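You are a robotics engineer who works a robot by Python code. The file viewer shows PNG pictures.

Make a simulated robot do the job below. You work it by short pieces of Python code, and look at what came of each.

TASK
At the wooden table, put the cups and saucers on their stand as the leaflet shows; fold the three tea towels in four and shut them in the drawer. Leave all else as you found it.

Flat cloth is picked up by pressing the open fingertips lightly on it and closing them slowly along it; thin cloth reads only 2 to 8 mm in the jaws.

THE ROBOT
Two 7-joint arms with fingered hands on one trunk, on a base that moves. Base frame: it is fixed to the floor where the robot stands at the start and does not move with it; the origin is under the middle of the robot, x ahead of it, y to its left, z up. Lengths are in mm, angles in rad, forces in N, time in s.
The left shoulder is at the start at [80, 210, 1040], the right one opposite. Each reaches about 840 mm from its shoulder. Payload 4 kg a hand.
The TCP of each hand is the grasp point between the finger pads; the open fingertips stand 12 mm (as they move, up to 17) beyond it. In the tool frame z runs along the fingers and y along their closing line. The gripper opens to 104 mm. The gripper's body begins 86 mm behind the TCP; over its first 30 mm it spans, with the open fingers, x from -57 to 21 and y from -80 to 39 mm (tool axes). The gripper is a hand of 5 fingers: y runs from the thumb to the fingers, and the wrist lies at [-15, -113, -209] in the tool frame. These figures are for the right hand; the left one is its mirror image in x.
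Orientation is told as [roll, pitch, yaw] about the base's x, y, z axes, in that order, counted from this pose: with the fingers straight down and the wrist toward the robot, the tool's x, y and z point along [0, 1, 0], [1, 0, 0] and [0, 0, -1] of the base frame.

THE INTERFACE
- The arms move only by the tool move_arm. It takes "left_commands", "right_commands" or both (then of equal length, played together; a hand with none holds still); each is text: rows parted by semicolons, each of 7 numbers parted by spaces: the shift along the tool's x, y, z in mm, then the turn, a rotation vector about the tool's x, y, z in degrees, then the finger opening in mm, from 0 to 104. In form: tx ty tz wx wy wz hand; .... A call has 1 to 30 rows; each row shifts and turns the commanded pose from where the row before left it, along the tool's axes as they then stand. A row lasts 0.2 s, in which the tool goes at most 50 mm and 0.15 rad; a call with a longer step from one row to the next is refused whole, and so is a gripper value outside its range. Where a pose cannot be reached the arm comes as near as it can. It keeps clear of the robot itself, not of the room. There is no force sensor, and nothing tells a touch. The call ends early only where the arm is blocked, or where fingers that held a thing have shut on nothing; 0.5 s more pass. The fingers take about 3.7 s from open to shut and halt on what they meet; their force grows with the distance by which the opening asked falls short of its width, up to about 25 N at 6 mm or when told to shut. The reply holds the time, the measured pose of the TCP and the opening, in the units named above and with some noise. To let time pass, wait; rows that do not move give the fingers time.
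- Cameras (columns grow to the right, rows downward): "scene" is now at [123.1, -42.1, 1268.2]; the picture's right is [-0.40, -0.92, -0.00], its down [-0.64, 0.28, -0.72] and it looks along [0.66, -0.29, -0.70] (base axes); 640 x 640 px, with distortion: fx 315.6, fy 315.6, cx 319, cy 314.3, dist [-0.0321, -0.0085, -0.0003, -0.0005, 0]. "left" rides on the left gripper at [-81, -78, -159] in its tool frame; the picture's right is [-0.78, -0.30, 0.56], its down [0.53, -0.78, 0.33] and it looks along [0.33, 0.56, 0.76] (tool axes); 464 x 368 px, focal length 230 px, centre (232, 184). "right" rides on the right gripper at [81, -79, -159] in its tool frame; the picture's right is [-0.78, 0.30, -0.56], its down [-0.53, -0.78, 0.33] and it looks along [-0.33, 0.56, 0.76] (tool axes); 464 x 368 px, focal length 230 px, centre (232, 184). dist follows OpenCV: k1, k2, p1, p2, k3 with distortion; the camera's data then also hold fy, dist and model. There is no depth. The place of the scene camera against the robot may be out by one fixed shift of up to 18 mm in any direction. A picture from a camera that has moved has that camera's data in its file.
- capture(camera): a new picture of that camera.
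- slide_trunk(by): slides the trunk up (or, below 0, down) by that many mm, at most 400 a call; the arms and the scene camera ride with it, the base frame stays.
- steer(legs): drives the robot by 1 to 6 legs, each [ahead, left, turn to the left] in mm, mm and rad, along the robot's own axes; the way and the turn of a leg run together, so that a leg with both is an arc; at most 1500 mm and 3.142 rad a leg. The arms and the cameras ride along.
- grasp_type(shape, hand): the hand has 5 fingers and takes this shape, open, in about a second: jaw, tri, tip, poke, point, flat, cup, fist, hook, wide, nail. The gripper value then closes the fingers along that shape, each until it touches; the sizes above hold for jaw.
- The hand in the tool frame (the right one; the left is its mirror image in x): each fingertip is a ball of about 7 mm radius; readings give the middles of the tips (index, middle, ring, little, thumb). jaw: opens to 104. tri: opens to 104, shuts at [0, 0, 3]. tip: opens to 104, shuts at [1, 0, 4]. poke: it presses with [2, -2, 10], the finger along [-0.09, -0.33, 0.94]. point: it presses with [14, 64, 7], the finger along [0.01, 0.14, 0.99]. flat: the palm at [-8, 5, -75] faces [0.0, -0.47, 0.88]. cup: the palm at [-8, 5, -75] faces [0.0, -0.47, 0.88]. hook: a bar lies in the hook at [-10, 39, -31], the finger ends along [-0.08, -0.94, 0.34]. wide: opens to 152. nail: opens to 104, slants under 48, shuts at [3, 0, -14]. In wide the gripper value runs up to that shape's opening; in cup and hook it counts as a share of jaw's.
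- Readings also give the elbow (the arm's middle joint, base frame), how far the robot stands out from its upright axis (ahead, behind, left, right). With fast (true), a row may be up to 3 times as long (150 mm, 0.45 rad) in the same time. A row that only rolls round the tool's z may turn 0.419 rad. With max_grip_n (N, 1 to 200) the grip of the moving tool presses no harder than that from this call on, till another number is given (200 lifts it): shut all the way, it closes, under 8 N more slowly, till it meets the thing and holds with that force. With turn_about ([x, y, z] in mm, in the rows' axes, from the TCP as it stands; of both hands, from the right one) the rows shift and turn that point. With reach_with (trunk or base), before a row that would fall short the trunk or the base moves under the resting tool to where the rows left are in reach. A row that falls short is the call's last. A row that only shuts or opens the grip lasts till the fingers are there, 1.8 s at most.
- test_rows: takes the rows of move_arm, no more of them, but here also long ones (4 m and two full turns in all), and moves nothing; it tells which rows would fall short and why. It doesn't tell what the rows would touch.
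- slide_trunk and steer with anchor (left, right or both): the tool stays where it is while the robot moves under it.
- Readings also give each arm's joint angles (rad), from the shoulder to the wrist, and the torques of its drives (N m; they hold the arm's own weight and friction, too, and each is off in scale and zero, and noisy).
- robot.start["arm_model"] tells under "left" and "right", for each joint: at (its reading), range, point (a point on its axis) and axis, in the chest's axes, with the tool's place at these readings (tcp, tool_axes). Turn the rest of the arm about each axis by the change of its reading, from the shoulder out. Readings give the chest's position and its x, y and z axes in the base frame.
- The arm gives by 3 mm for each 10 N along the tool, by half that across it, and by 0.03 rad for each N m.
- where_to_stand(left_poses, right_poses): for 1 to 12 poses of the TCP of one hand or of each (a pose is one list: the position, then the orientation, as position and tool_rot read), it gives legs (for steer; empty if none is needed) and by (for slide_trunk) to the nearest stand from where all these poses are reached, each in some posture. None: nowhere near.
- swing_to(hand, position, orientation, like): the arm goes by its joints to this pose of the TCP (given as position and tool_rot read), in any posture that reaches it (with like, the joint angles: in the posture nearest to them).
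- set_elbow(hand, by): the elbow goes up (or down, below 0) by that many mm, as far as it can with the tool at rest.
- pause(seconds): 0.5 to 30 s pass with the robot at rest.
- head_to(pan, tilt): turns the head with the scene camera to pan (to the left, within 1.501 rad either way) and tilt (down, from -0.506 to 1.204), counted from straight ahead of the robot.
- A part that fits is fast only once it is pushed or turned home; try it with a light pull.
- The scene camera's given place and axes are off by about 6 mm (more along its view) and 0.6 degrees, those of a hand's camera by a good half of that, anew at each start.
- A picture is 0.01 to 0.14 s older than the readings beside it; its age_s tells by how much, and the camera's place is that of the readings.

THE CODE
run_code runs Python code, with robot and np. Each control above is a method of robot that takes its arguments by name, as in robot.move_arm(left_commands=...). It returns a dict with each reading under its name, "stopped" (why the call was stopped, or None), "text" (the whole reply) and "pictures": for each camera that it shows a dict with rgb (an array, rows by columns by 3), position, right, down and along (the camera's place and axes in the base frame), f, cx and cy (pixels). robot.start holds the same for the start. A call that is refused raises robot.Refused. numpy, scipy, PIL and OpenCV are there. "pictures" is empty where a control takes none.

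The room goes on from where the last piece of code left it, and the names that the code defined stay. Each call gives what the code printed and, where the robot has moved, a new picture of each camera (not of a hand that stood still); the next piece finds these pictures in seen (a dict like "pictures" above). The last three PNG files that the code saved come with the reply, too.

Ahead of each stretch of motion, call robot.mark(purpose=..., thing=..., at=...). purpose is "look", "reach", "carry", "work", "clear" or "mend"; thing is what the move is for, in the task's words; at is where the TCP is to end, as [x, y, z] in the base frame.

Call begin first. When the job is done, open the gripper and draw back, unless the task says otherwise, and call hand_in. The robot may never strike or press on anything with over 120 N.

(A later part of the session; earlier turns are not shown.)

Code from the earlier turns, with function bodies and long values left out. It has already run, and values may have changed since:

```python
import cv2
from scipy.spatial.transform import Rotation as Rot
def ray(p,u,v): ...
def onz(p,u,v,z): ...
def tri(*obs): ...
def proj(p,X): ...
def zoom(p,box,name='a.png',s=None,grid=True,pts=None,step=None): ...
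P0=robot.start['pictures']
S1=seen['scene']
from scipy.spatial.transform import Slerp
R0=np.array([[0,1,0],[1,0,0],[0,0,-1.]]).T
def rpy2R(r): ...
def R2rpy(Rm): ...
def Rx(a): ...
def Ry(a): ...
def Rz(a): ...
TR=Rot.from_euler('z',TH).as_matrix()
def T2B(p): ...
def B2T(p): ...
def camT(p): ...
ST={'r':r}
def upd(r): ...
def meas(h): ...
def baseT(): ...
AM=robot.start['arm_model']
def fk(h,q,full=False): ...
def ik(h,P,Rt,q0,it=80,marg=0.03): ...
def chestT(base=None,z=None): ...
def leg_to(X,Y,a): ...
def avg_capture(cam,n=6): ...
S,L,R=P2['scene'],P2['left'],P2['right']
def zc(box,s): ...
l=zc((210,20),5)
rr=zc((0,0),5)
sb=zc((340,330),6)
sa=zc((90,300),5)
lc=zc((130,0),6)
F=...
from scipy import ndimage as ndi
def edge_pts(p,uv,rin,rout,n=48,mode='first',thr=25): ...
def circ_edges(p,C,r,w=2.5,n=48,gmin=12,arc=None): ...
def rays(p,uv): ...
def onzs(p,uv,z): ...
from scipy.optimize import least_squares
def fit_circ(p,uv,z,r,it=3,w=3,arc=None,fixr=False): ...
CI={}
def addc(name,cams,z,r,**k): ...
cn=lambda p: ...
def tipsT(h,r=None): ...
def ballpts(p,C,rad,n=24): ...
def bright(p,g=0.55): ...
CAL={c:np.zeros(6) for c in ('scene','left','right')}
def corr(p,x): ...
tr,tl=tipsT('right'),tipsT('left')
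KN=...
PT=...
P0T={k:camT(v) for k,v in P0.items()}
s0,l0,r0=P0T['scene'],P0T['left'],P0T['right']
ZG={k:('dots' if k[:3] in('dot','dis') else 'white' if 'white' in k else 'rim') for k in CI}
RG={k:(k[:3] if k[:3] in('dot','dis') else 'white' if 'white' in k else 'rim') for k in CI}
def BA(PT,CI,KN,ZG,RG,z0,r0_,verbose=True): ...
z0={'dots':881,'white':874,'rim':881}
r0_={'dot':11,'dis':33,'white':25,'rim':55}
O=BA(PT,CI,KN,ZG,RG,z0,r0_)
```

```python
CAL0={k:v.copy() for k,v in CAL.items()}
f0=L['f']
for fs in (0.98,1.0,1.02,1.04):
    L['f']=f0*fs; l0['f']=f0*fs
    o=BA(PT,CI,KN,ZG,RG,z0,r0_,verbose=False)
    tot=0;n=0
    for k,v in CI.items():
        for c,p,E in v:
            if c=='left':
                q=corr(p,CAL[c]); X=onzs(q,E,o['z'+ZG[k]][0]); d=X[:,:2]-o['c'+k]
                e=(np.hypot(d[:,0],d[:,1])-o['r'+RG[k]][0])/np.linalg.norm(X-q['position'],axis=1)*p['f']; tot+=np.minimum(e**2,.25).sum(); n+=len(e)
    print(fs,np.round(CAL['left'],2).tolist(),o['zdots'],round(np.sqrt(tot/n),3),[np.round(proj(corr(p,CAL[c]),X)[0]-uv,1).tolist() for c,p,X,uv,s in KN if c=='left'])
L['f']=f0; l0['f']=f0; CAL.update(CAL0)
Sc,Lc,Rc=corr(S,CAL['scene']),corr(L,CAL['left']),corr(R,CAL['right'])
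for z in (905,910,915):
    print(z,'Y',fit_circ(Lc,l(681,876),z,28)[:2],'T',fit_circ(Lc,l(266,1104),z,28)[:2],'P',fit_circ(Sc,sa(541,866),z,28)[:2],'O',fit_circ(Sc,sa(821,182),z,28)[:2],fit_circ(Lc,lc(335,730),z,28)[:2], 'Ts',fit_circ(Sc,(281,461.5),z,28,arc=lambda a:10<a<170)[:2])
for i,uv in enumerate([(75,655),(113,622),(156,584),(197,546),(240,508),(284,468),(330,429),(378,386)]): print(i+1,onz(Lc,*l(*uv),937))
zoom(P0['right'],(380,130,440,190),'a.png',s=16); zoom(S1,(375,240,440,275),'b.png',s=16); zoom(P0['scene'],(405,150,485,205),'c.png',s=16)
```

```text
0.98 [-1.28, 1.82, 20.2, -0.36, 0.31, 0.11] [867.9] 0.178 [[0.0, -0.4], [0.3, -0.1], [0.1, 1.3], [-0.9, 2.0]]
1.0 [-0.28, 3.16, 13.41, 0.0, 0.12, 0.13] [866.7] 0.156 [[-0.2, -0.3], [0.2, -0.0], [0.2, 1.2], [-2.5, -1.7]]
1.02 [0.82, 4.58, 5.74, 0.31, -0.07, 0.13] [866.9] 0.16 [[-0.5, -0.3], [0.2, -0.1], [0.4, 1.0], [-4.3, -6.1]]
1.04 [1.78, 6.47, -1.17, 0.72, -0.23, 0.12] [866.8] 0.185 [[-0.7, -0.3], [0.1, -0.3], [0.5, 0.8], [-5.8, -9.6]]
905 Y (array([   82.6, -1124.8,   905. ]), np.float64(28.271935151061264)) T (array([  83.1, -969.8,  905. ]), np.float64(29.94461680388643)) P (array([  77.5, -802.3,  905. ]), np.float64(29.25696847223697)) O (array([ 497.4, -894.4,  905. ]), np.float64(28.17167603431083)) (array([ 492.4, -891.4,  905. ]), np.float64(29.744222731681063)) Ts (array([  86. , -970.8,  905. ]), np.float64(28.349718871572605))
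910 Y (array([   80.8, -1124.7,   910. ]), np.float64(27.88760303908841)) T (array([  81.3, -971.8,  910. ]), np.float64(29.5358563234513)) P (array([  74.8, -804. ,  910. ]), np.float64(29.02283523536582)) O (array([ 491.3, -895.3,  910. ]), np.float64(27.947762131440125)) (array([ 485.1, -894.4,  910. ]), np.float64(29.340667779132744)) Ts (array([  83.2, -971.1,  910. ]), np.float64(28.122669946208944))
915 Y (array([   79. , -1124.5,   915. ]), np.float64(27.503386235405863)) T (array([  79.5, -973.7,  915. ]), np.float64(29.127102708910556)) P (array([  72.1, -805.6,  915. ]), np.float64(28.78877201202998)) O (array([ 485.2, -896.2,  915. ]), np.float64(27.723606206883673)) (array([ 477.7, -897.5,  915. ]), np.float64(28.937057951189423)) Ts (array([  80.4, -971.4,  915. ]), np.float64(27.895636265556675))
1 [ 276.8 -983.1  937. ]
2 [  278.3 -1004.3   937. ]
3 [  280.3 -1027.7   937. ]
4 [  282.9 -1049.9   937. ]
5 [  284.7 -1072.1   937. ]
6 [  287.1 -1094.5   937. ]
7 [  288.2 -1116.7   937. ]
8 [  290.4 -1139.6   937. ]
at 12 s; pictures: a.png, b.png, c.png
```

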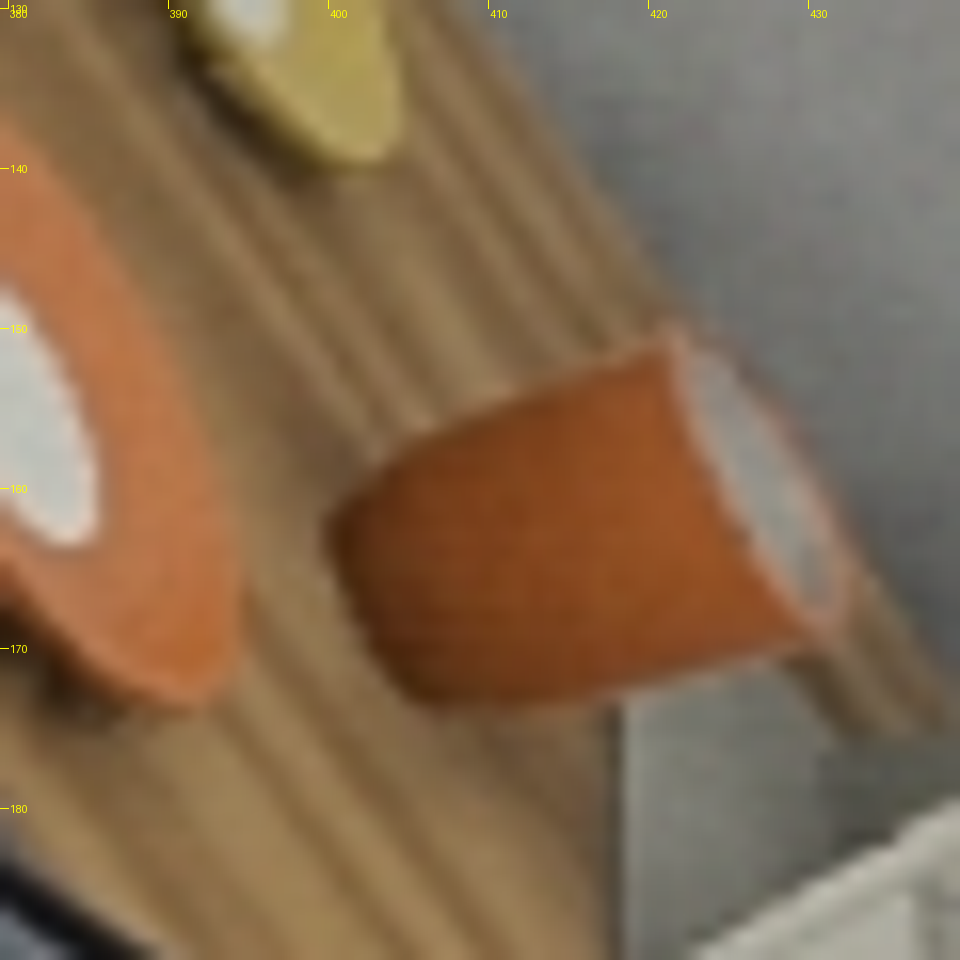

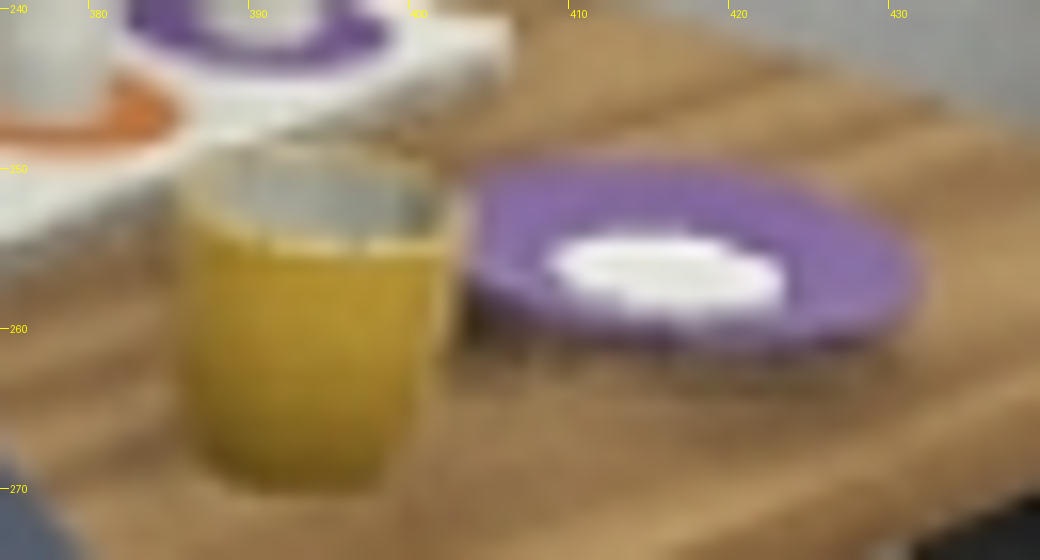

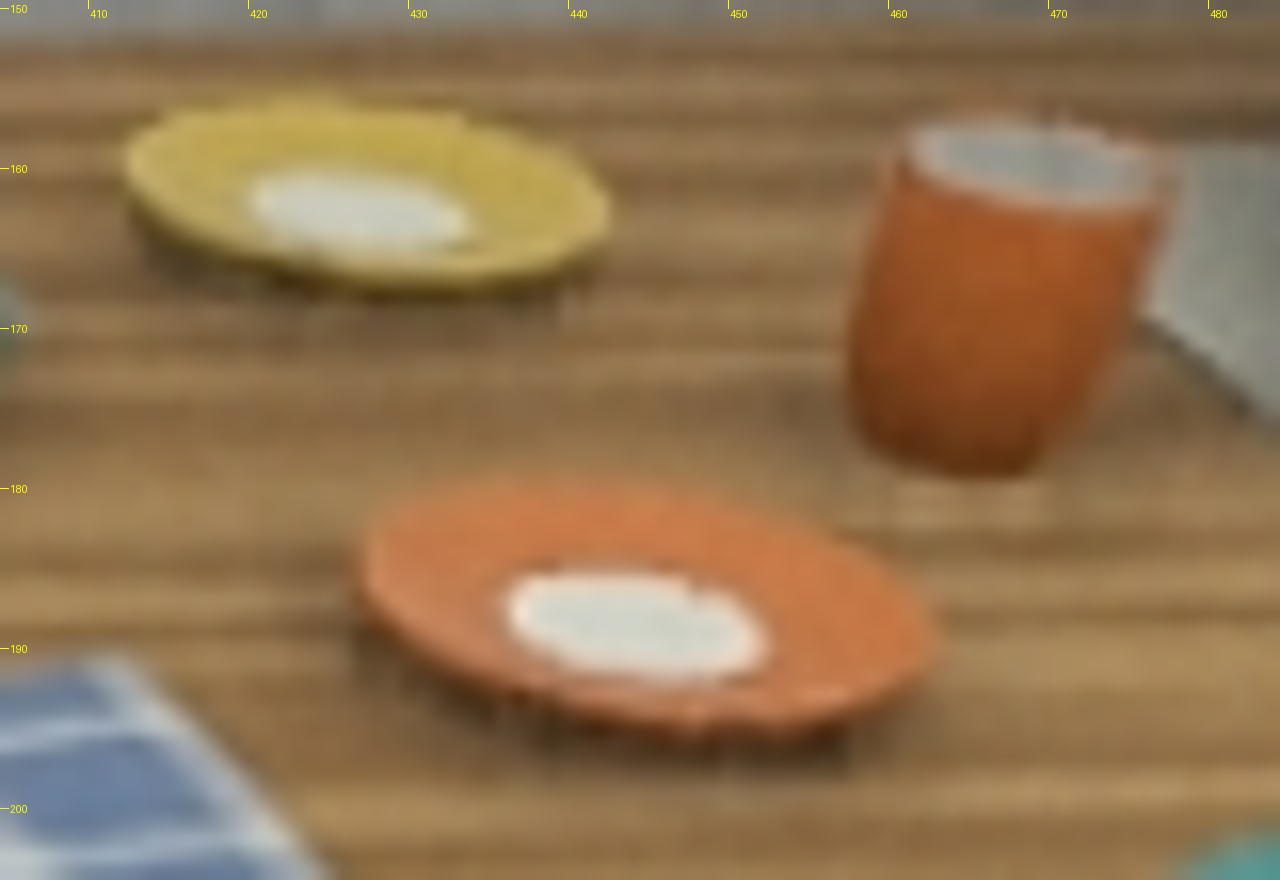

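```python
from scipy.interpolate import PchipInterpolator
def RT(yaw=0,pitch=0,roll=0): return Rz(yaw)@Ry(pitch)@Rx(roll)@R0
def rang(A,B): return np.linalg.norm(cv2.Rodrigues(A.T@B)[0])
CMD={}; GRIP={'left':104.,'right':104.}
def start_pose(h,keep=False): return CMD[h] if (keep and h in CMD) else meas(h)
def dense(p0,R0_,g0,wps,blend=25):
    """wps: list of (pos,R,grip); None keeps the value. Returns densely sampled path with rounded corners."""
    P=[np.array(p0,float)];Rs=[R0_];G=[g0]
    for w in wps:
        w=list(w)+[None]*(3-len(w))
        P.append(P[-1] if w[0] is None else np.array(w[0],float)); Rs.append(Rs[-1] if w[1] is None else w[1]); G.append(G[-1] if w[2] is None else w[2])
    dp=[];dq=[];dg=[]
    for i in range(len(P)-1):
        n=max(2,int(max(np.linalg.norm(P[i+1]-P[i]),rang(Rs[i],Rs[i+1])*333,abs(G[i+1]-G[i])*.5)/1.0))
        t=np.arange(n)/n
        dp.append(P[i]+t[:,None]*(P[i+1]-P[i])); dg.append(G[i]+t*(G[i+1]-G[i]))
        dq.append(Slerp([0,1],Rot.from_matrix([Rs[i],Rs[i+1]]))(t).as_quat())
    dp=np.vstack(dp+[P[-1][None]]);dg=np.concatenate(dg+[[G[-1]]]);dq=np.vstack(dq+[Rot.from_matrix(Rs[-1]).as_quat()[None]])
    for i in range(1,len(dq)):
        if dq[i]@dq[i-1]<0: dq[i]*=-1
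    if blend and len(wps)>1:
        k=min(int(blend),len(dp)-1)
        def sm(a):
            e=np.concatenate([2*a[0]-a[k:0:-1],a,2*a[-1]-a[-2:-k-2:-1]]); return ndi.uniform_filter1d(e,2*k+1,axis=0)[k:-k]
        dp=sm(dp);dq=sm(dq);dq/=np.linalg.norm(dq,axis=1)[:,None]
    return dp,dq,dg
def profile(Ln,v,ve,n=None,acc=14):
    """row ends along a path of length Ln: ease in, cruise at v, ease out to ve"""
    def mk(n,v): return np.array([min(v,acc*(i+1),ve+acc*.7*(n-1-i)) for i in range(n)],float)
    if n is None:
        n=1
        while mk(n,v).sum()<Ln: n+=1
    s=np.cumsum(mk(n,v)); return s/s[-1]
def plan(h,wps,v=44,ve=12,n=None,keep=False,blend=25,start=None,g0=None):
    p0,R0_=start or start_pose(h,keep); dp,dq,dg=dense(p0,R0_,GRIP[h] if g0 is None else g0,wps,blend)
    s=profile(len(dp)-1,v,ve,n); x=s*(len(dp)-1); ar=np.arange(len(dp))
    I=lambda a:np.stack([np.interp(x,ar,a[:,j]) for j in range(a.shape[1])],1)
    return [(p0,R0_,None)]+[(p,Rot.from_quat(q).as_matrix(),g) for p,q,g in zip(I(dp),I(dq),np.interp(x,ar,dg))]
def rows(path):
    out=[]
    for (p,Ra,_),(p2,Rb,g) in zip(path[:-1],path[1:]):
        t=Ra.T@(p2-p); w=np.degrees(Rot.from_matrix(Ra.T@Rb).as_rotvec())
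        out.append(' '.join('%.3f'%x for x in (*t,*w))+' %.1f'%g)
    return out
def show(r=None,hs=('left','right')):
    r=r or ST['r']
    print('t',r['time_s'],'stopped:',r.get('stopped'),'base',np.round(baseT(),3).tolist(),'chest z',r['chest position'][2])
    for h in hs:
        p,Rm=meas(h); e=np.degrees(Rot.from_matrix(Rm@R0.T).as_euler('xyz'))
        print(' ',h,p,'rpy',e,'w',r[h+'_gripper_width'],r[h+'_shape'],'elbow',B2T(r[h+'_elbow']).round(),'q',np.round(r[h+'_joint angles'],2).tolist(),'err',(p-CMD[h][0]).round(1) if h in CMD else '',round(np.degrees(rang(Rm,CMD[h][1])),1) if h in CMD else '')
def mkpaths(left=None,right=None,**k):
    W={h:w for h,w in (('left',left),('right',right)) if w}
    Pn={h:plan(h,w,**k) for h,w in W.items()}
    n=max(len(p)-1 for p in Pn.values()); k=dict(k); k['n']=max(n,k.get('n') or 0)
    return {h:plan(h,w,**k) for h,w in W.items()}
def test(left=None,right=None,**k):
    Pn=mkpaths(left,right,**k); n=len(next(iter(Pn.values())))-1
    if n>30:
        ix=np.unique(np.round(np.linspace(0,n,31)).astype(int)); Pn={h:[p[i] for i in ix] for h,p in Pn.items()}
    t=robot.test_rows(**{h+'_commands':';'.join(rows(p)) for h,p in Pn.items()}); print(n,'rows:',t['text']); return t
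def run(Pn,quiet=False,**kw):
    Rw={h:rows(p) for h,p in Pn.items()}; n=len(next(iter(Rw.values())))
    for i in range(0,n,30):
        r=upd(robot.move_arm(**{h+'_commands':';'.join(x[i:i+30]) for h,x in Rw.items()},**kw))
        j=min(i+30,n)
        for h,p in Pn.items(): CMD[h]=(p[j][0],p[j][1]); GRIP[h]=p[j][2]
        if r['stopped']: print('STOPPED',r['stopped']); break
    if not quiet: show(r,tuple(Pn))
    return r
def go(left=None,right=None,kw={},quiet=False,**k): return run(mkpaths(left,right,**k),quiet=quiet,**kw)
def grip(left=None,right=None,force=None,nrows=1,quiet=False):
    a={}
    for h,g in (('left',left),('right',right)):
        if g is not None: a[h+'_commands']=';'.join(['0 0 0 0 0 0 %.1f'%g]*nrows); GRIP[h]=g
    if force: a['max_grip_n']=force
    r=upd(robot.move_arm(**a))
    if not quiet:
        show(r,[k[:-9] for k in a if k.endswith('commands')])
        for k in a:
            if k.endswith('commands'): print('   tips',r[k[:-9]+'_fingertips'])
    return r
def mark(purpose,thing,at): robot.mark(purpose=purpose,thing=thing,at=[float(x) for x in T2B(at)])
RNG=np.random.default_rng(0)
def reach(h,p,Rm,base,z,q0=None,n=12,best=3):
    c,Rc=chestT(base,z); P=Rc.T@(np.array(p,float)-c); Rt=Rc.T@Rm; out=[]
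    rg=np.array(AM[h]['range'])
    for i in range(n):
        s=np.array(q0 if q0 is not None else AM[h]['at'])+(RNG.normal(0,.6,7) if i else 0)
        q,e1,e2=ik(h,P,Rt,np.clip(s,rg[:,0]+.05,rg[:,1]-.05))
        if e1<1 and e2<.01:
            el=c+Rc@fk(h,q,True)[2][3]; out.append((min((q-rg[:,0]).min(),(rg[:,1]-q).min()),q,el))
    out.sort(key=lambda o:-o[0]); return out[:best]
def rep(name,h,p,Rm,base,z,**k):
    o=reach(h,p,Rm,base,z,**k); print(name,h,'NONE' if not o else '');
    for m,q,el in o[:2]: print('    margin %.2f'%m,np.round(q,2).tolist(),'elbow',el.round())
B1=(-255,-700,np.radians(35))
rep('ysaucer','right',(617,-811,862),RT(0),B1,1180)
rep('ysaucer up','right',(590,-811,960),RT(0),B1,1180)
B2=(-260,-900,0)
for z in (1180,1280):
    print('---',z)
    rep('hand R','right',(150,-1000,1040),RT(4,0,90),B2,z)
    rep('hand L','left',(150,-1000,1077),RT(-86),B2,z)
    rep('slot Y','left',(257,-995,958),RT(-86),B2,z)
    rep('slot P','left',(267,-1130,958),RT(-86),B2,z)
    rep('slot P up','left',(267,-1130,1060),RT(-86),B2,z)
    rep('teal s','right',(221,-855,862),RT(20),B2,z)
    rep('orange s','right',(391,-774,862),RT(30),B2,z)
    rep('purple s','right',(85,-1265,862),RT(0),B2,z)
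```

```text
ysaucer right 
    margin 0.29 [0.72, 1.25, -0.68, 0.33, 0.57, -0.87, 0.13] elbow [ 206. -868. 1072.]
    margin 0.29 [0.77, 1.32, -1.23, 0.33, 1.04, -0.81, 0.21] elbow [ 211. -890. 1101.]
ysaucer up right 
    margin 0.68 [0.78, 1.23, -0.49, 0.72, 0.38, -1.23, 0.16] elbow [ 200. -880. 1064.]
    margin 0.68 [0.77, 1.22, -0.47, 0.72, 0.36, -1.23, 0.16] elbow [ 200. -878. 1063.]
--- 1180
hand R right 
    margin 0.60 [1.21, 0.06, -0.8, 1.96, 1.54, -1.4, 0.44] elbow [ -193. -1118.   880.]
    margin 0.60 [1.26, 0.07, -0.86, 1.96, 1.54, -1.39, 0.44] elbow [ -194. -1120.   880.]
hand L left 
    margin 0.24 [-1.32, 1.82, 1.45, 1.52, -1.17, -1.77, -1.63] elbow [-128. -975. 1253.]
    margin 0.22 [-1.32, 1.81, 1.44, 1.52, -1.16, -1.78, -1.62] elbow [-128. -976. 1249.]
slot Y left 
    margin 0.41 [-0.97, 1.56, 1.61, 1.13, -0.94, -1.59, -1.66] elbow [ -29. -947. 1178.]
    margin 0.38 [-0.97, 1.52, 1.54, 1.13, -0.87, -1.63, -1.63] elbow [ -29. -947. 1164.]
slot P left 
    margin 0.57 [-0.87, 1.37, 0.98, 0.6, -0.39, -1.43, -1.12] elbow [  -7. -923. 1111.]
    margin 0.56 [-0.88, 1.4, 1.06, 0.6, -0.47, -1.42, -1.14] elbow [  -9. -926. 1119.]
slot P up left 
    margin 0.50 [-0.46, 1.51, -0.65, 0.53, 1.11, -1.43, -0.66] elbow [  91. -810. 1148.]
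    margin 0.50 [-0.56, 1.47, -0.25, 0.53, 0.72, -1.51, -0.72] elbow [  72. -841. 1131.]
teal s right 
    margin 0.83 [0.28, 1.28, -1.71, 1.65, 0.67, -1.18, 1.22] elbow [   90. -1206.  1099.]
    margin 0.82 [0.27, 1.32, -1.74, 1.65, 0.69, -1.15, 1.25] elbow [   94. -1205.  1111.]
orange s right 
    margin 0.58 [-0.23, 1.21, -1.06, 0.61, 0.78, -0.92, 0.29] elbow [   93. -1061.  1067.]
    margin 0.58 [-0.25, 1.19, -0.98, 0.61, 0.72, -0.94, 0.27] elbow [   89. -1058.  1060.]
purple s right 
    margin 0.31 [1.34, 0.07, -0.51, 2.13, 0.49, -1.7, -0.63] elbow [ -190. -1113.   880.]
    margin 0.29 [1.58, 0.08, -0.77, 2.13, 0.51, -1.69, -0.61] elbow [ -195. -1118.   880.]
--- 1280
hand R right 
    margin 0.68 [-0.58, -0.13, 0.92, 1.71, 1.65, -1.32, 0.07] elbow [ -231. -1123.   984.]
    margin 0.51 [1.21, -0.1, -0.71, 1.71, 1.5, -1.5, 0.07] elbow [ -209. -1072.   983.]
hand L left 
    margin 0.27 [-1.32, 1.53, 1.51, 1.59, -0.89, -1.74, -1.69] elbow [-127. -983. 1268.]
    margin 0.23 [-1.32, 1.48, 1.46, 1.59, -0.84, -1.77, -1.66] elbow [-126. -982. 1252.]
slot Y left 
    margin 0.65 [-0.92, 1.49, 1.89, 1.05, -1.0, -1.36, -1.81] elbow [ -15. -938. 1262.]
    margin 0.50 [-0.32, 0.82, -0.16, 1.05, 0.67, -1.51, -0.96] elbow [  15. -751. 1061.]
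slot P left 
    margin 0.46 [-0.65, 1.13, 0.1, 0.49, 0.43, -1.23, -0.98] elbow [  26. -848. 1134.]
    margin 0.45 [-0.81, 1.2, 0.84, 0.49, -0.18, -1.25, -1.15] elbow [  -2. -897. 1160.]
slot P up left 
    margin 0.56 [-0.88, 1.4, 1.06, 0.6, -0.47, -1.43, -1.14] elbow [  -9. -926. 1220.]
    margin 0.56 [-0.87, 1.38, 0.99, 0.6, -0.4, -1.43, -1.12] elbow [  -7. -923. 1213.]
teal s right 
    margin 0.92 [0.3, 0.89, -1.64, 1.47, 0.34, -1.08, 1.06] elbow [   37. -1196.  1094.]
    margin 0.89 [0.29, 0.93, -1.68, 1.47, 0.36, -1.07, 1.1] elbow [   44. -1197.  1103.]
orange s right 
    margin 0.25 [-0.35, 1.22, -1.72, 0.29, 1.47, -0.56, 0.23] elbow [   91. -1030.  1182.]
    margin 0.25 [-0.36, 1.15, -1.17, 0.29, 0.96, -0.63, 0.18] elbow [   78. -1030.  1150.]
purple s right 
    margin 0.64 [1.11, -0.13, -0.24, 1.92, 0.46, -1.37, -0.87] elbow [ -212. -1057.   986.]
    margin 0.40 [1.47, -0.16, -0.56, 1.92, 0.43, -1.39, -0.93] elbow [ -198. -1046.   987.]
at 12 s; pictures: none, as the robot has not moved
```

```python
show()
mark('clear','left hand out of the view, ready for the saucer',(0,-770,1130))
t=test(left=[((0,-770,1130),RT(-55),60)])
r=go(left=[((0,-770,1130),RT(-55),60)])
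mark('look','room between trunk and table',(0,-770,1130))
r=upd(robot.head_to(pan=0,tilt=1.15))
```

```text
t 11.9 stopped: None base [-401.649, -1001.717, -0.016] chest z 1289.8
  left [   23.7 -1040.1  1125.2] rpy [ 0.2  0.1 -0.6] w 103.6 jaw elbow [ -301. -1043.  1121.] q [-1.42, 1.02, 0.85, 1.86, -1.07, -1.69, -0.02] err  
  right [   29.2 -1420.3  1169.2] rpy [-0.   0.1 -0.6] w 103.6 jaw elbow [ -294. -1488.  1170.] q [1.39, 1.2, -0.85, 1.82, 1.19, -1.69, 0.13] err  
10 rows: every row is in reach
left fingertips at the last pose, as now bent (base frame): [[499.0, -741.0, 1127.0], [515.0, -736.0, 1126.0], [532.0, -731.0, 1130.0], [545.0, -723.0, 1149.0], [465.0, -629.0, 1128.0]]
t 14.3 stopped: None base [-401.649, -1001.717, -0.016] chest z 1289.7
  left [   0.1 -770.9 1130.3] rpy [  0.   -0.1 -55. ] w 53.2 jaw elbow [ -81. -967. 1348.] q [-0.55, 1.77, 1.5, 1.97, -1.3, -2.01, -2.27] err [ 0.1 -0.9  0.3] 0.1
at 16 s; pictures: scene, left
```

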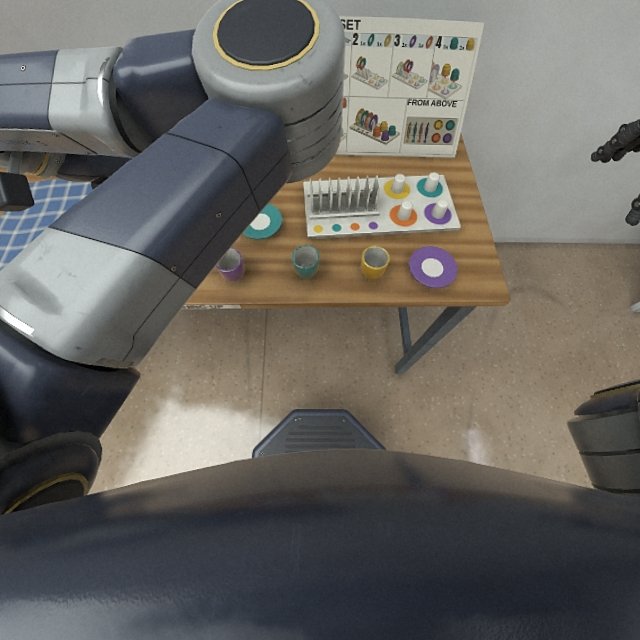

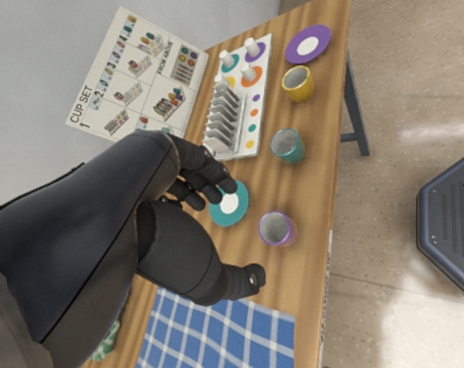

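```python
P3={k:avg_capture(k,4) for k in ('scene','left')}
S3,L3=P3['scene'],P3['left']
b=baseT(); print('cam rel',S3['position']-[b[0],b[1],0],[ (onz(S3,319,449,z)-[b[0],b[1],0]) for z in (1350,1200,850)], onz(S3,319,409,250)-[b[0],b[1],0])
def sweep(h,p,Rm,base,z,n=60):
    o=reach(h,p,Rm,base,z,n=n,best=n,q0=np.array([0,.7,0,1.5,0,-1.2,0]))
    o.sort(key=lambda a:a[2][1]); last=None
    for m,q,el in o:
        if last is None or np.linalg.norm(el-last)>45: print('   m %.2f'%m,np.round(q,2).tolist(),el.round()); last=el
print('now'); sweep('left',*meas('left'),b,1290)
print('handover'); sweep('left',(150,-1000,1077),RT(-86),(-260,-900,0),1280)
print('slot'); sweep('left',(257,-995,958),RT(-86),(-260,-900,0),1280)
def addview(cam,p,names=None,O_=None):
    O_=O_ or O; q=corr(p,CAL[cam]); pts=[]
    for k in names:
        C=np.r_[O_['c'+k],O_['z'+ZG[k]]]; r_=O_['r'+RG[k]][0]
        try:
            C2,r2,E,res=fit_circ(q,proj(q,C)[0],C[2],r_,w=2.5)
        except Exception as e: print(k,'fail'); continue
        ok=len(E)>24 and abs(r2-r_)<max(1.5,.06*r_) and res<.6
        print(k,cam,(C2-C)[:2],round(r2-r_,1),len(E),round(res,2),ok)
        if ok: CI[k].append((cam,p,E)); pts.append(E)
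    return np.vstack(pts) if pts else None
e1=addview('scene',S3,['dotY','dotT','dotO','dotP','discO','discP','discY','discT','sPwhite','sPrim'])
e2=addview('left',L3,['dotY','dotT','dotO','dotP','discO','discP','discY','discT','sPwhite','sPrim','sTwhite'])
zoom(S3,(210,10,500,310),'a.png',s=4,pts=e1); zoom(L3,(60,0,350,260),'b.png',s=4,pts=e2)
```

```text
cam rel [ 101.2   -4.4 1485.7] [array([ 102.8,   -4.3, 1350. ]), array([ 104.7,   -4.2, 1200. ]), array([108.9,  -3.8, 850. ])] [257.1  -5.  250. ]
now
   m 0.03 [-0.56, 1.79, 1.52, 1.97, -1.32, -1.98, -2.26] [ -86. -967. 1356.]
   m 0.15 [-0.56, 2.02, 1.67, 1.97, 1.67, 1.76, 0.84] [-104. -954. 1421.]
   m 0.03 [0.95, 0.87, -0.61, 1.97, 1.32, -1.98, -0.38] [-199. -608. 1084.]
   m 0.22 [1.13, 1.0, -0.85, 1.97, 1.46, -1.78, -0.35] [-226. -563. 1117.]
   m 0.46 [1.4, 1.49, -1.32, 1.97, 1.84, -1.23, -0.39] [-284. -494. 1261.]
handover
   m 0.27 [-1.27, 1.89, 1.88, 1.59, 1.89, 1.42, 1.28] [-118. -964. 1380.]
   m 0.07 [-1.26, 1.24, 1.2, 1.59, -0.53, -1.93, -1.46] [-112. -961. 1176.]
   m 0.07 [-0.57, 0.79, 0.06, 1.59, 0.52, -1.94, -0.68] [ -14. -797. 1055.]
   m 0.17 [-0.33, 0.81, -0.27, 1.59, 0.73, -1.84, -0.53] [  13. -750. 1060.]
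   m 0.28 [-0.15, 0.87, -0.54, 1.59, 0.9, -1.73, -0.43] [  35. -712. 1073.]
   m 0.40 [-0.01, 0.96, -0.77, 1.59, 1.05, -1.61, -0.35] [  56. -676. 1096.]
   m 0.62 [0.16, 1.16, -1.1, 1.59, 1.29, -1.38, -0.25] [  83. -627. 1151.]
slot
   m 0.38 [-0.74, 0.91, 0.69, 1.05, 0.09, -1.63, -1.27] [ -23. -851. 1083.]
   m 0.41 [-0.58, 0.83, 0.33, 1.05, 0.35, -1.6, -1.13] [  -9. -808. 1065.]
   m 0.48 [-0.38, 0.81, -0.05, 1.05, 0.59, -1.53, -1.0] [   9. -764. 1060.]
   m 0.57 [-0.2, 0.85, -0.41, 1.05, 0.82, -1.44, -0.89] [  28. -723. 1068.]
   m 0.69 [-0.04, 0.93, -0.78, 1.05, 1.07, -1.32, -0.8] [  51. -683. 1090.]
   m 0.35 [0.02, 1.66, -2.22, 1.05, -0.5, 0.62, 2.09] [ 116. -667. 1318.]
   m 0.76 [0.02, 0.99, -0.95, 1.05, 1.19, -1.25, -0.77] [  63. -666. 1106.]
   m 0.90 [0.1, 1.12, -1.23, 1.05, 1.42, -1.11, -0.73] [  82. -643. 1143.]
dotY scene [ 0.9 -1.1] 0.2 48 0.23 True
dotT scene [ 0.8 -1.5] 0.3 48 0.18 True
dotO scene [ 0.7 -1.4] 0.2 48 0.14 True
dotP scene [ 0.6 -1.3] 0.2 48 0.15 True
discO scene [ 0.6 -1.7] 0.1 42 0.14 True
discP scene [ 0.6 -1.9] 0.1 44 0.15 True
discY scene [ 0.6 -1.5] 0.1 45 0.15 True
discT scene [ 0.5 -1.8] 0.0 48 0.19 True
sPwhite scene [ 0.4 -1.4] -0.2 48 0.14 True
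sPrim scene [ 0.4 -1.7] 0.1 48 0.23 True
dotY left [0.8 0.7] -0.5 48 0.06 True
dotT left [0.8 0.8] -0.5 48 0.12 True
dotO left [0.8 1. ] -0.6 48 0.09 True
dotP left [0.8 1.1] -0.5 48 0.05 True
discO left [0.8 1. ] -0.6 43 0.13 True
discP left [0.9 1.3] -0.7 41 0.16 True
discY left [1.8 1.8] 0.1 32 0.29 True
discT left [0.9 1.2] -0.8 42 0.12 True
sPwhite left [0.9 2.4] 0.4 48 0.23 True
sPrim left [0.4 2.3] 0.3 47 0.69 False
sTwhite left [0.6 1.4] 0.1 47 0.27 True
at 16 s; pictures: a.png, b.png
```

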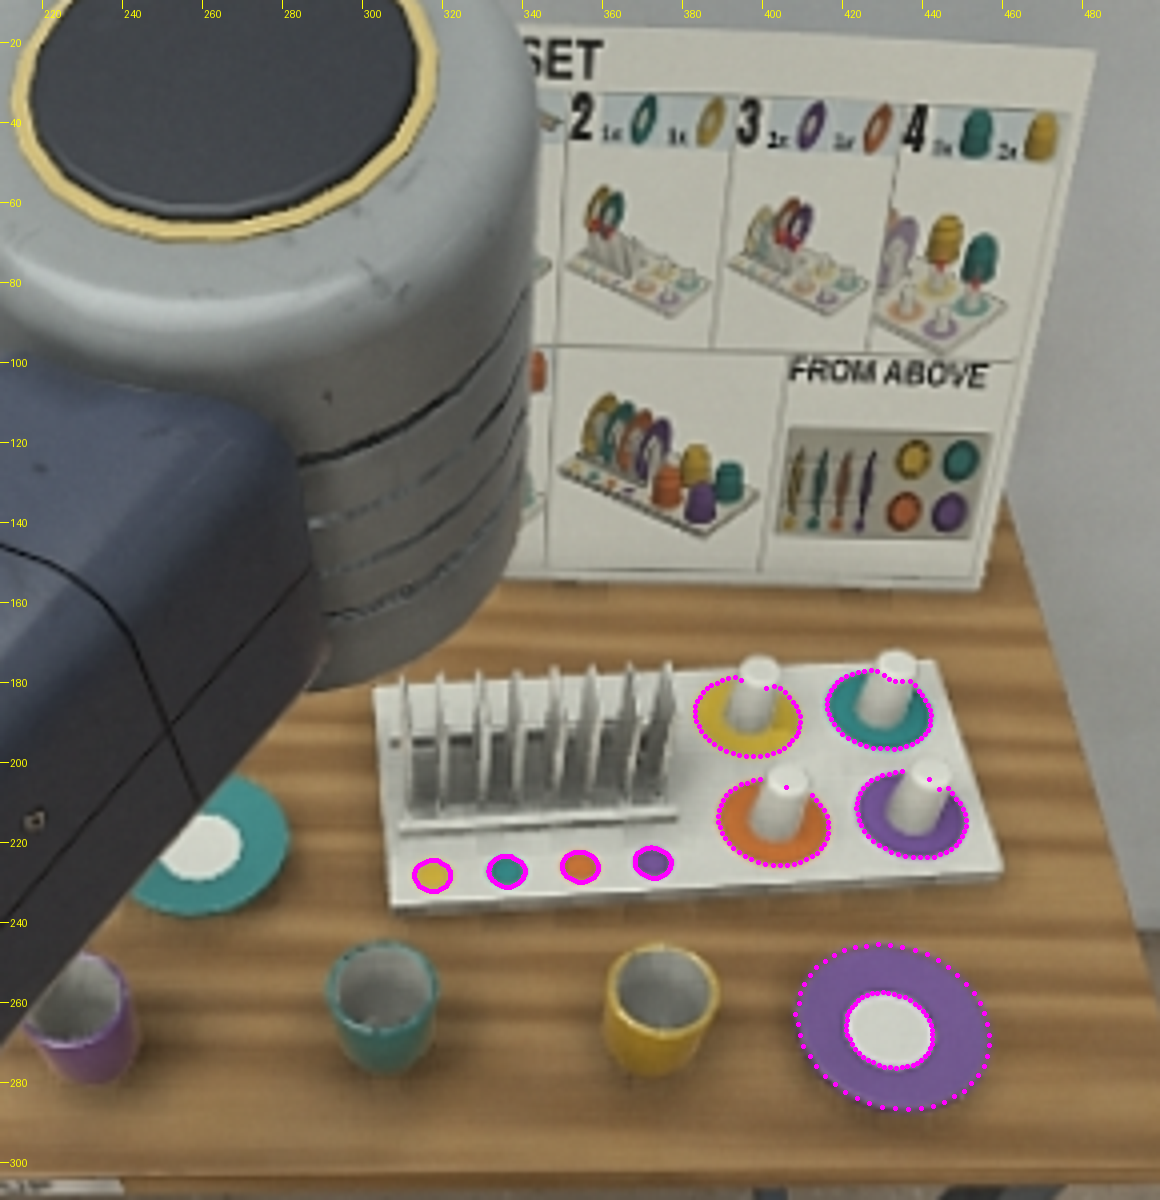

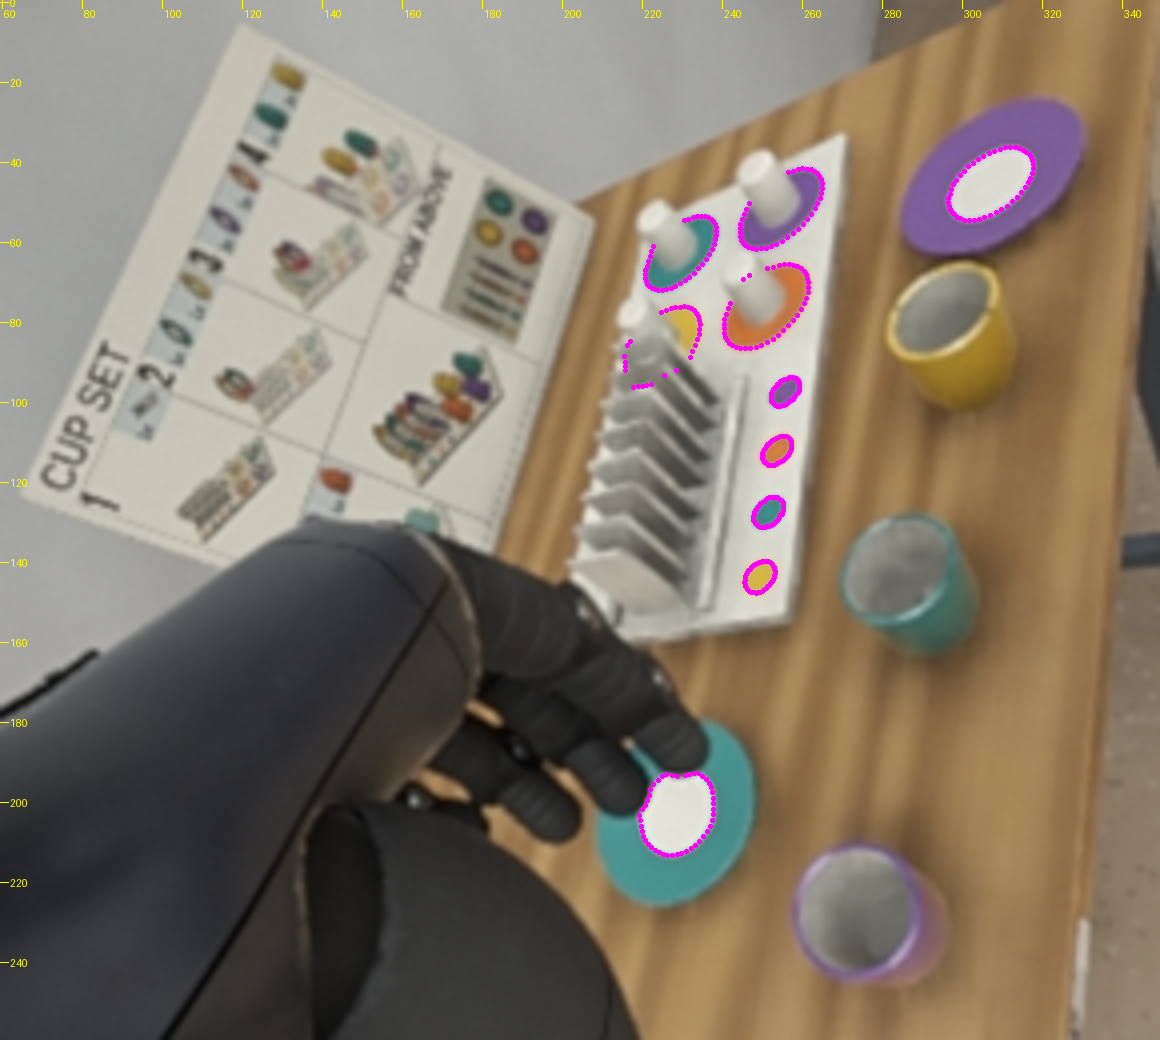

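```python
CI['discY']=[e for e in CI['discY'] if e[1] is not L3]
O=BA(PT,CI,KN,ZG,RG,z0,r0_,verbose=False)
print({k:np.round(v,2).tolist() for k,v in CAL.items()}); print({k:np.round(v,1).tolist() for k,v in O.items() if k[0] in 'zc' or k in('ptabFR','ptwBR','pleafBR')})
def swing(h,p,Rm,like=None):
    a=dict(hand=h,position=[float(x) for x in T2B(p)],orientation=[float(x) for x in R2rpy(TR@Rm)])
    if like is not None: a['like']=[float(x) for x in like]
    r=upd(robot.swing_to(**a)); CMD[h]=(np.array(p,float),Rm); show(r,(h,)); return r
def ikq(h,p,Rm,q0,base=None,z=None):
    c,Rc=chestT(base,z); q,e1,e2=ik(h,Rc.T@(np.array(p,float)-c),Rc.T@Rm,q0); return q,e1,e2,c+Rc@fk(h,q,True)[2][3]
q,e1,e2,el=ikq('left',(10,-880,1180),RT(-70),[0.45,1.25,-1.15,1.7,1.4,-1.35,-0.3]); print(np.round(q,2).tolist(),e1,el)
mark('reach','left hand ready to take the saucer',(10,-880,1180))
swing('left',(10,-880,1180),RT(-70),like=q)
mark('reach','yellow saucer',(619,-811,862))
r=upd(robot.grasp_type(shape='wide',hand='right')); GRIP['right']=r['right_gripper_width']; print(r['right_fingertips'],r['right_gripper_width'])
r=upd(robot.steer(legs=[leg_to(-245,-700,np.radians(35))])); CMD.clear()
r=upd(robot.head_to(pan=-0.62,tilt=0.7)); show()
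```

```text
{'scene': [-10.3, 3.7, -0.23, -0.54, 0.22, -0.42], 'left': [-0.68, 3.12, 14.64, 0.07, 0.23, 0.03], 'right': [0.86, -1.52, 3.88, -0.28, -0.32, 0.11]}
{'pleafBR': [455.5, -1390.3, 852.0], 'ptabFR': [3.5, -1436.3, 851.9], 'ptwBR': [401.7, -667.8, 848.8], 'zrim': [862.5], 'zdots': [865.8], 'zwhite': [855.8], 'cdotP': [200.5, -1134.5], 'cdotO': [197.3, -1089.7], 'cdiscO': [232.4, -1212.3], 'cdiscP': [238.6, -1300.0], 'cdiscY': [319.9, -1206.0], 'cdiscT': [326.3, -1293.5], 'csPwhite': [87.0, -1266.1], 'cdotT': [194.0, -1044.8], 'cdotY': [190.7, -999.9], 'csPrim': [86.8, -1265.7], 'csTwhite': [222.2, -854.9], 'csTrim': [221.3, -855.3], 'csOwhite': [392.5, -774.2], 'csOrim': [391.4, -774.1], 'csYwhite': [620.5, -811.6], 'csYrim': [618.9, -811.6]}
[0.85, 1.31, -0.95, 1.88, 1.65, -1.61, -0.23] 0.03540699030138381 [-138.3 -567.9 1202.1]
t 22.9 stopped: None base [-401.649, -1001.717, -0.016] chest z 1289.8
  left [   9.7 -880.4 1180. ] rpy [  0.1   0.3 -70.2] w 60.2 jaw elbow [-143. -565. 1208.] q [0.86, 1.33, -0.96, 1.88, 1.68, -1.6, -0.23] err [-0.3 -0.4 -0. ] 0.4
[[6.2, 82.3, -12.6], [-10.6, 81.6, -11.9], [-27.6, 81.8, -14.9], [-44.7, 73.4, -33.5], [0.6, -83.2, -14.7]] 149.8
t 28.1 stopped: None base [-258.201, -693.442, 0.635] chest z 1289.8
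  left [  -7.5 -345.8 1180.1] rpy [  0.    0.2 -32.8] w 60.2 jaw elbow [-320. -189. 1207.] q [0.87, 1.33, -0.96, 1.88, 1.68, -1.6, -0.23] err  
  right [ 335.7 -763.2 1169.3] rpy [ 0.   0.1 36.8] w 151.6 wide elbow [  120. -1014.  1169.] q [1.39, 1.2, -0.84, 1.82, 1.19, -1.69, 0.13] err
at 28 s; pictures: scene, right, left
```

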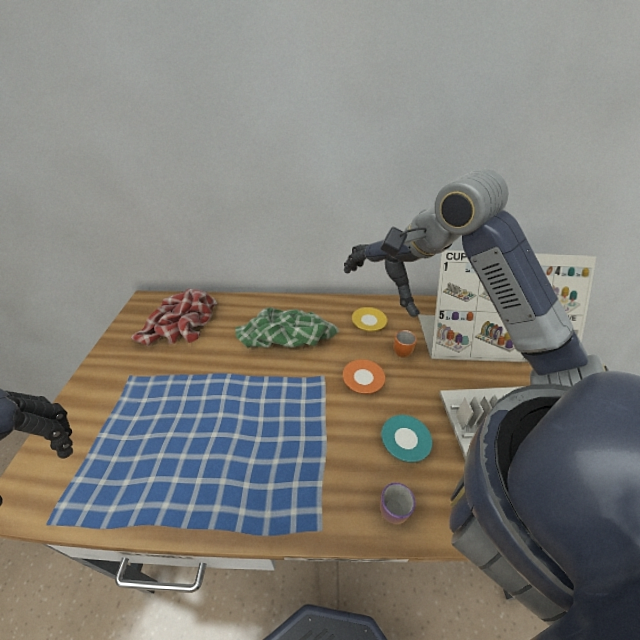

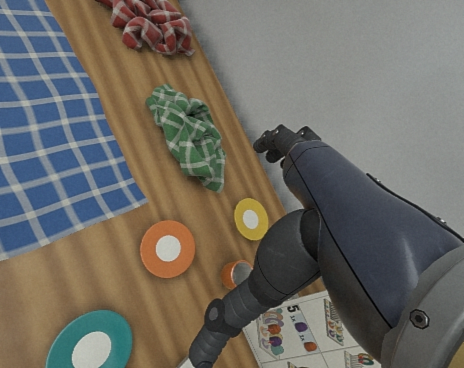

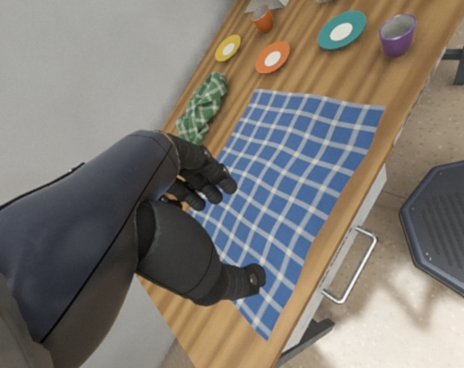

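```python
P4={k:avg_capture(k,4) for k in ('scene','left','right')}
nm=['sYwhite','sYrim','sOwhite','sOrim','sTwhite','sTrim']
for c in P4: addview(c,P4[c],nm)
O=BA(PT,CI,KN,ZG,RG,z0,r0_,verbose=False)
print({k:np.round(v,2).tolist() for k,v in CAL.items()}); print({k:np.round(v,1).tolist() for k,v in O.items() if k[0] in 'zcr' or k in('ptabFR','ptwBR','pleafBR')})
q0=ST['r']['right_joint angles']
for z in (1290,1230,1180,1130):
    for p in ((619,-811,862),(600,-811,930)):
        q,e1,e2,el=ikq('right',p,RT(3),q0,z=z); print(z,p,np.round(q,2).tolist(),round(e1,1),el)
```

```text
sYwhite scene [-0.   0.8] -0.3 48 0.34 True
sYrim scene [1.1 1. ] 0.2 48 0.37 True
sOwhite scene [0.2 0. ] -0.1 48 0.22 True
sOrim scene [0.2 0.2] -0.2 48 0.26 True
sTwhite scene [-0.2 -0.9] -0.2 48 0.16 True
sTrim scene [ 0.1 -0.2] 0.0 48 0.17 True
sYwhite left [1.  2.3] 0.1 48 0.29 True
sYrim left [0.9 3.7] 0.7 48 0.59 True
sOwhite left [1.3 1.6] 0.3 48 0.24 True
sOrim left [1.  2.3] 0.2 47 0.55 True
sTwhite left [1.  0.7] 0.4 48 0.24 True
sTrim left [0.8 2.3] 0.4 48 0.48 True
sYwhite right [1.7 1.9] -0.1 48 0.13 True
sYrim right [2.6 2.3] 0.3 48 0.35 True
sOwhite right [1.7 1.3] -0.1 48 0.12 True
sOrim right [2.1 1.4] -0.1 48 0.15 True
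sTwhite right [0.9 0.3] -0.1 35 0.09 True
sTrim right [1.9 1.1] -0.2 28 0.12 True
{'scene': [-9.93, 4.92, -0.2, -0.45, 0.18, -0.38], 'left': [-0.71, 3.38, 14.54, 0.12, 0.22, 0.08], 'right': [0.81, -1.81, 3.16, -0.37, -0.3, 0.15]}
{'right': [0.8, -1.8, 3.2, -0.4, -0.3, 0.2], 'pleafBR': [455.8, -1390.7, 851.7], 'ptabFR': [3.7, -1435.7, 851.8], 'ptwBR': [401.0, -668.1, 849.3], 'zrim': [861.4], 'zdots': [866.1], 'zwhite': [855.6], 'rdot': [10.9], 'rdis': [34.0], 'rwhite': [25.8], 'rrim': [55.9], 'cdotP': [200.3, -1134.5], 'cdotO': [197.1, -1089.7], 'cdiscO': [232.2, -1212.3], 'cdiscP': [238.3, -1300.0], 'cdiscY': [319.6, -1206.1], 'cdiscT': [326.0, -1293.7], 'csPwhite': [86.9, -1266.0], 'cdotT': [193.9, -1044.8], 'cdotY': [190.7, -999.9], 'csPrim': [87.1, -1265.7], 'csTwhite': [222.5, -854.9], 'csTrim': [222.4, -854.9], 'csOwhite': [393.6, -773.5], 'csOrim': [393.2, -773.3], 'csYwhite': [621.7, -810.7], 'csYrim': [621.9, -810.5]}
1290 (619, -811, 862) [0.69, 1.18, -0.82, 0.06, 0.86, -0.55, -0.1] 16.1 [ 199.3 -843.2 1164. ]
1290 (600, -811, 930) [0.83, 1.18, -0.92, 0.4, 0.78, -0.8, 0.1] 0.0 [ 192.5 -883.7 1165.4]
1230 (619, -811, 862) [0.69, 1.28, -0.85, 0.06, 0.89, -0.68, -0.09] 1.4 [ 210.5 -845.1 1132. ]
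1230 (600, -811, 930) [0.89, 1.24, -0.93, 0.55, 0.76, -0.95, 0.15] 0.1 [ 195.  -899.4 1121.5]
1180 (619, -811, 862) [0.77, 1.29, -0.89, 0.28, 0.83, -0.83, 0.03] 0.1 [ 208.5 -869.3 1087.1]
1180 (600, -811, 930) [0.9, 1.31, -0.92, 0.6, 0.78, -1.05, 0.17] 0.0 [ 200.1 -905.9 1091.1]
1130 (619, -811, 862) [0.81, 1.34, -0.9, 0.38, 0.82, -0.95, 0.08] 0.3 [ 210.3 -881.7 1051.8]
1130 (600, -811, 930) [0.91, 1.39, -0.9, 0.62, 0.81, -1.14, 0.17] 0.2 [ 206.1 -908.4 1065.2]
at 28 s; pictures: none, as the robot has not moved
```

```python
def plan(h,wps,v=44,ve=12,n=None,keep=False,blend=25,start=None,g0=None):
    """as before, but the opening jumps to each leg's value at the leg's start (the fingers are slow anyway)"""
    p0,R0_=start or start_pose(h,keep); g0=GRIP[h] if g0 is None else g0
    P=[np.array(p0,float)];Rs=[R0_];G=[]
    for w in wps:
        w=list(w)+[None]*(3-len(w))
        P.append(P[-1] if w[0] is None else np.array(w[0],float)); Rs.append(Rs[-1] if w[1] is None else w[1]); G.append((G[-1] if G else g0) if w[2] is None else w[2])
    ns=[max(2,int(max(np.linalg.norm(P[i+1]-P[i]),rang(Rs[i],Rs[i+1])*333))) for i in range(len(wps))]
    dp,dq,_=dense(p0,R0_,0,[(a,b,0) for a,b in zip(P[1:],Rs[1:])],blend)
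    s=profile(len(dp)-1,v,ve,n); x=s*(len(dp)-1); ar=np.arange(len(dp)); cs=np.cumsum(ns)
    I=lambda a:np.stack([np.interp(x,ar,a[:,j]) for j in range(a.shape[1])],1)
    gs=[G[min(len(G)-1,int(np.searchsorted(cs,xx-1e-6)))] for xx in x]
    return [(p0,R0_,None)]+[(p,Rot.from_quat(q).as_matrix(),g) for p,q,g in zip(I(dp),I(dq),gs)]
mark('reach','yellow saucer',(622,-807,864))
upd(robot.slide_trunk(by=-130)); CMD.clear()
Rg=RT(3); cY=np.array([621.9,-810.3,0]); pg=cY+4*Rg[:,0]
W=[(pg+[-25,0,945],Rg,132),(pg+[0,0,890],Rg,132)]
test(right=W)
r=go(right=W); print(r['right_fingertips'])
```

```text
11 rows: every row is in reach
right fingertips at the last pose, as now bent (base frame): [[1157.0, -892.0, 904.0], [1155.0, -909.0, 903.0], [1151.0, -926.0, 907.0], [1143.0, -942.0, 928.0], [995.0, -864.0, 906.0]]
t 33.3 stopped: None base [-258.201, -693.442, 0.635] chest z 1160.0
  right [ 621.3 -806.   889.9] rpy [0.1 0.  2.9] w 132.4 wide elbow [ 211. -882. 1079.] q [0.82, 1.34, -0.88, 0.4, 0.8, -0.96, 0.09] err [-0.4  0.3 -0.1] 0.1
[[5.8, 72.9, -4.9], [-11.2, 73.1, -5.5], [-27.9, 73.5, -9.4], [-44.2, 69.7, -29.9], [-0.1, -73.4, -5.9]]
at 33 s; pictures: scene, right, left
```

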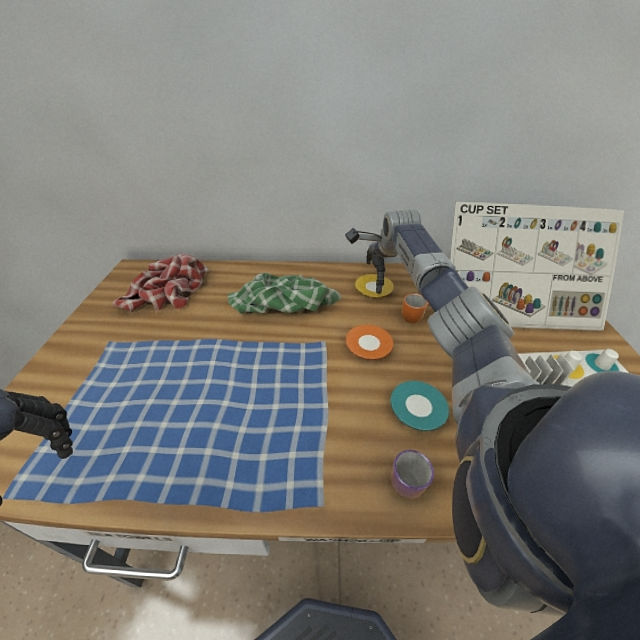

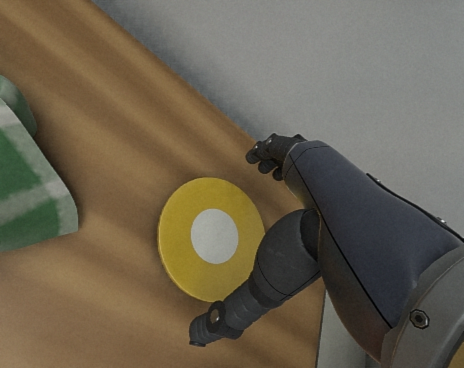

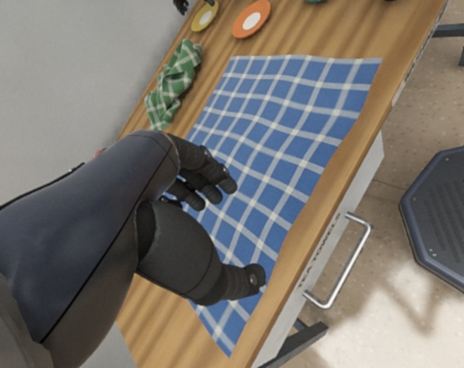

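```python
R5=avg_capture('right',4); q=corr(R5,CAL['right'])
e=addview('right',R5,['sYwhite','sYrim'])
O=BA(PT,CI,KN,ZG,RG,z0,r0_,verbose=False)
print({k:np.round(v,2).tolist() for k,v in CAL.items()}); print({k:np.round(v,1).tolist() for k,v in O.items() if k[0] in 'zcr' or k in('ptabFR','ptwBR','pleafBR')})
q=corr(R5,CAL['right'])
zoom(bright(R5,.7),(140,120,320,360),'a.png',s=5,pts=np.vstack([e]+[ballpts(q,c,7) for c in tipsT('right')]))
```

```text
sYwhite right [ 2.6 -0.8] -0.1 48 0.05 True
sYrim right [ 2.5 -1.2] 0.5 38 0.13 True
{'scene': [-9.44, 6.3, -0.54, -0.31, 0.17, -0.38], 'left': [-0.51, 3.18, 13.88, 0.15, 0.17, 0.07], 'right': [-0.46, -0.41, 1.96, -0.21, -0.08, 0.2]}
{'right': [-0.5, -0.4, 2.0, -0.2, -0.1, 0.2], 'pleafBR': [457.2, -1391.5, 851.7], 'ptabFR': [3.9, -1435.6, 852.3], 'ptwBR': [400.6, -668.8, 851.4], 'zrim': [862.3], 'zdots': [867.0], 'zwhite': [856.3], 'rdot': [10.9], 'rdis': [34.1], 'rwhite': [25.7], 'rrim': [55.9], 'cdotP': [200.3, -1134.8], 'cdotO': [197.1, -1090.0], 'cdiscO': [232.3, -1212.5], 'cdiscP': [238.4, -1300.2], 'cdiscY': [319.8, -1206.4], 'cdiscT': [326.2, -1293.9], 'csPwhite': [86.9, -1266.2], 'cdotT': [193.9, -1045.1], 'cdotY': [190.6, -1000.1], 'csPrim': [87.0, -1265.9], 'csTwhite': [222.6, -855.1], 'csTrim': [222.4, -855.1], 'csOwhite': [393.8, -773.7], 'csOrim': [393.3, -773.5], 'csYwhite': [622.8, -811.1], 'csYrim': [622.8, -810.8]}
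at 33 s; pictures: a.png
```

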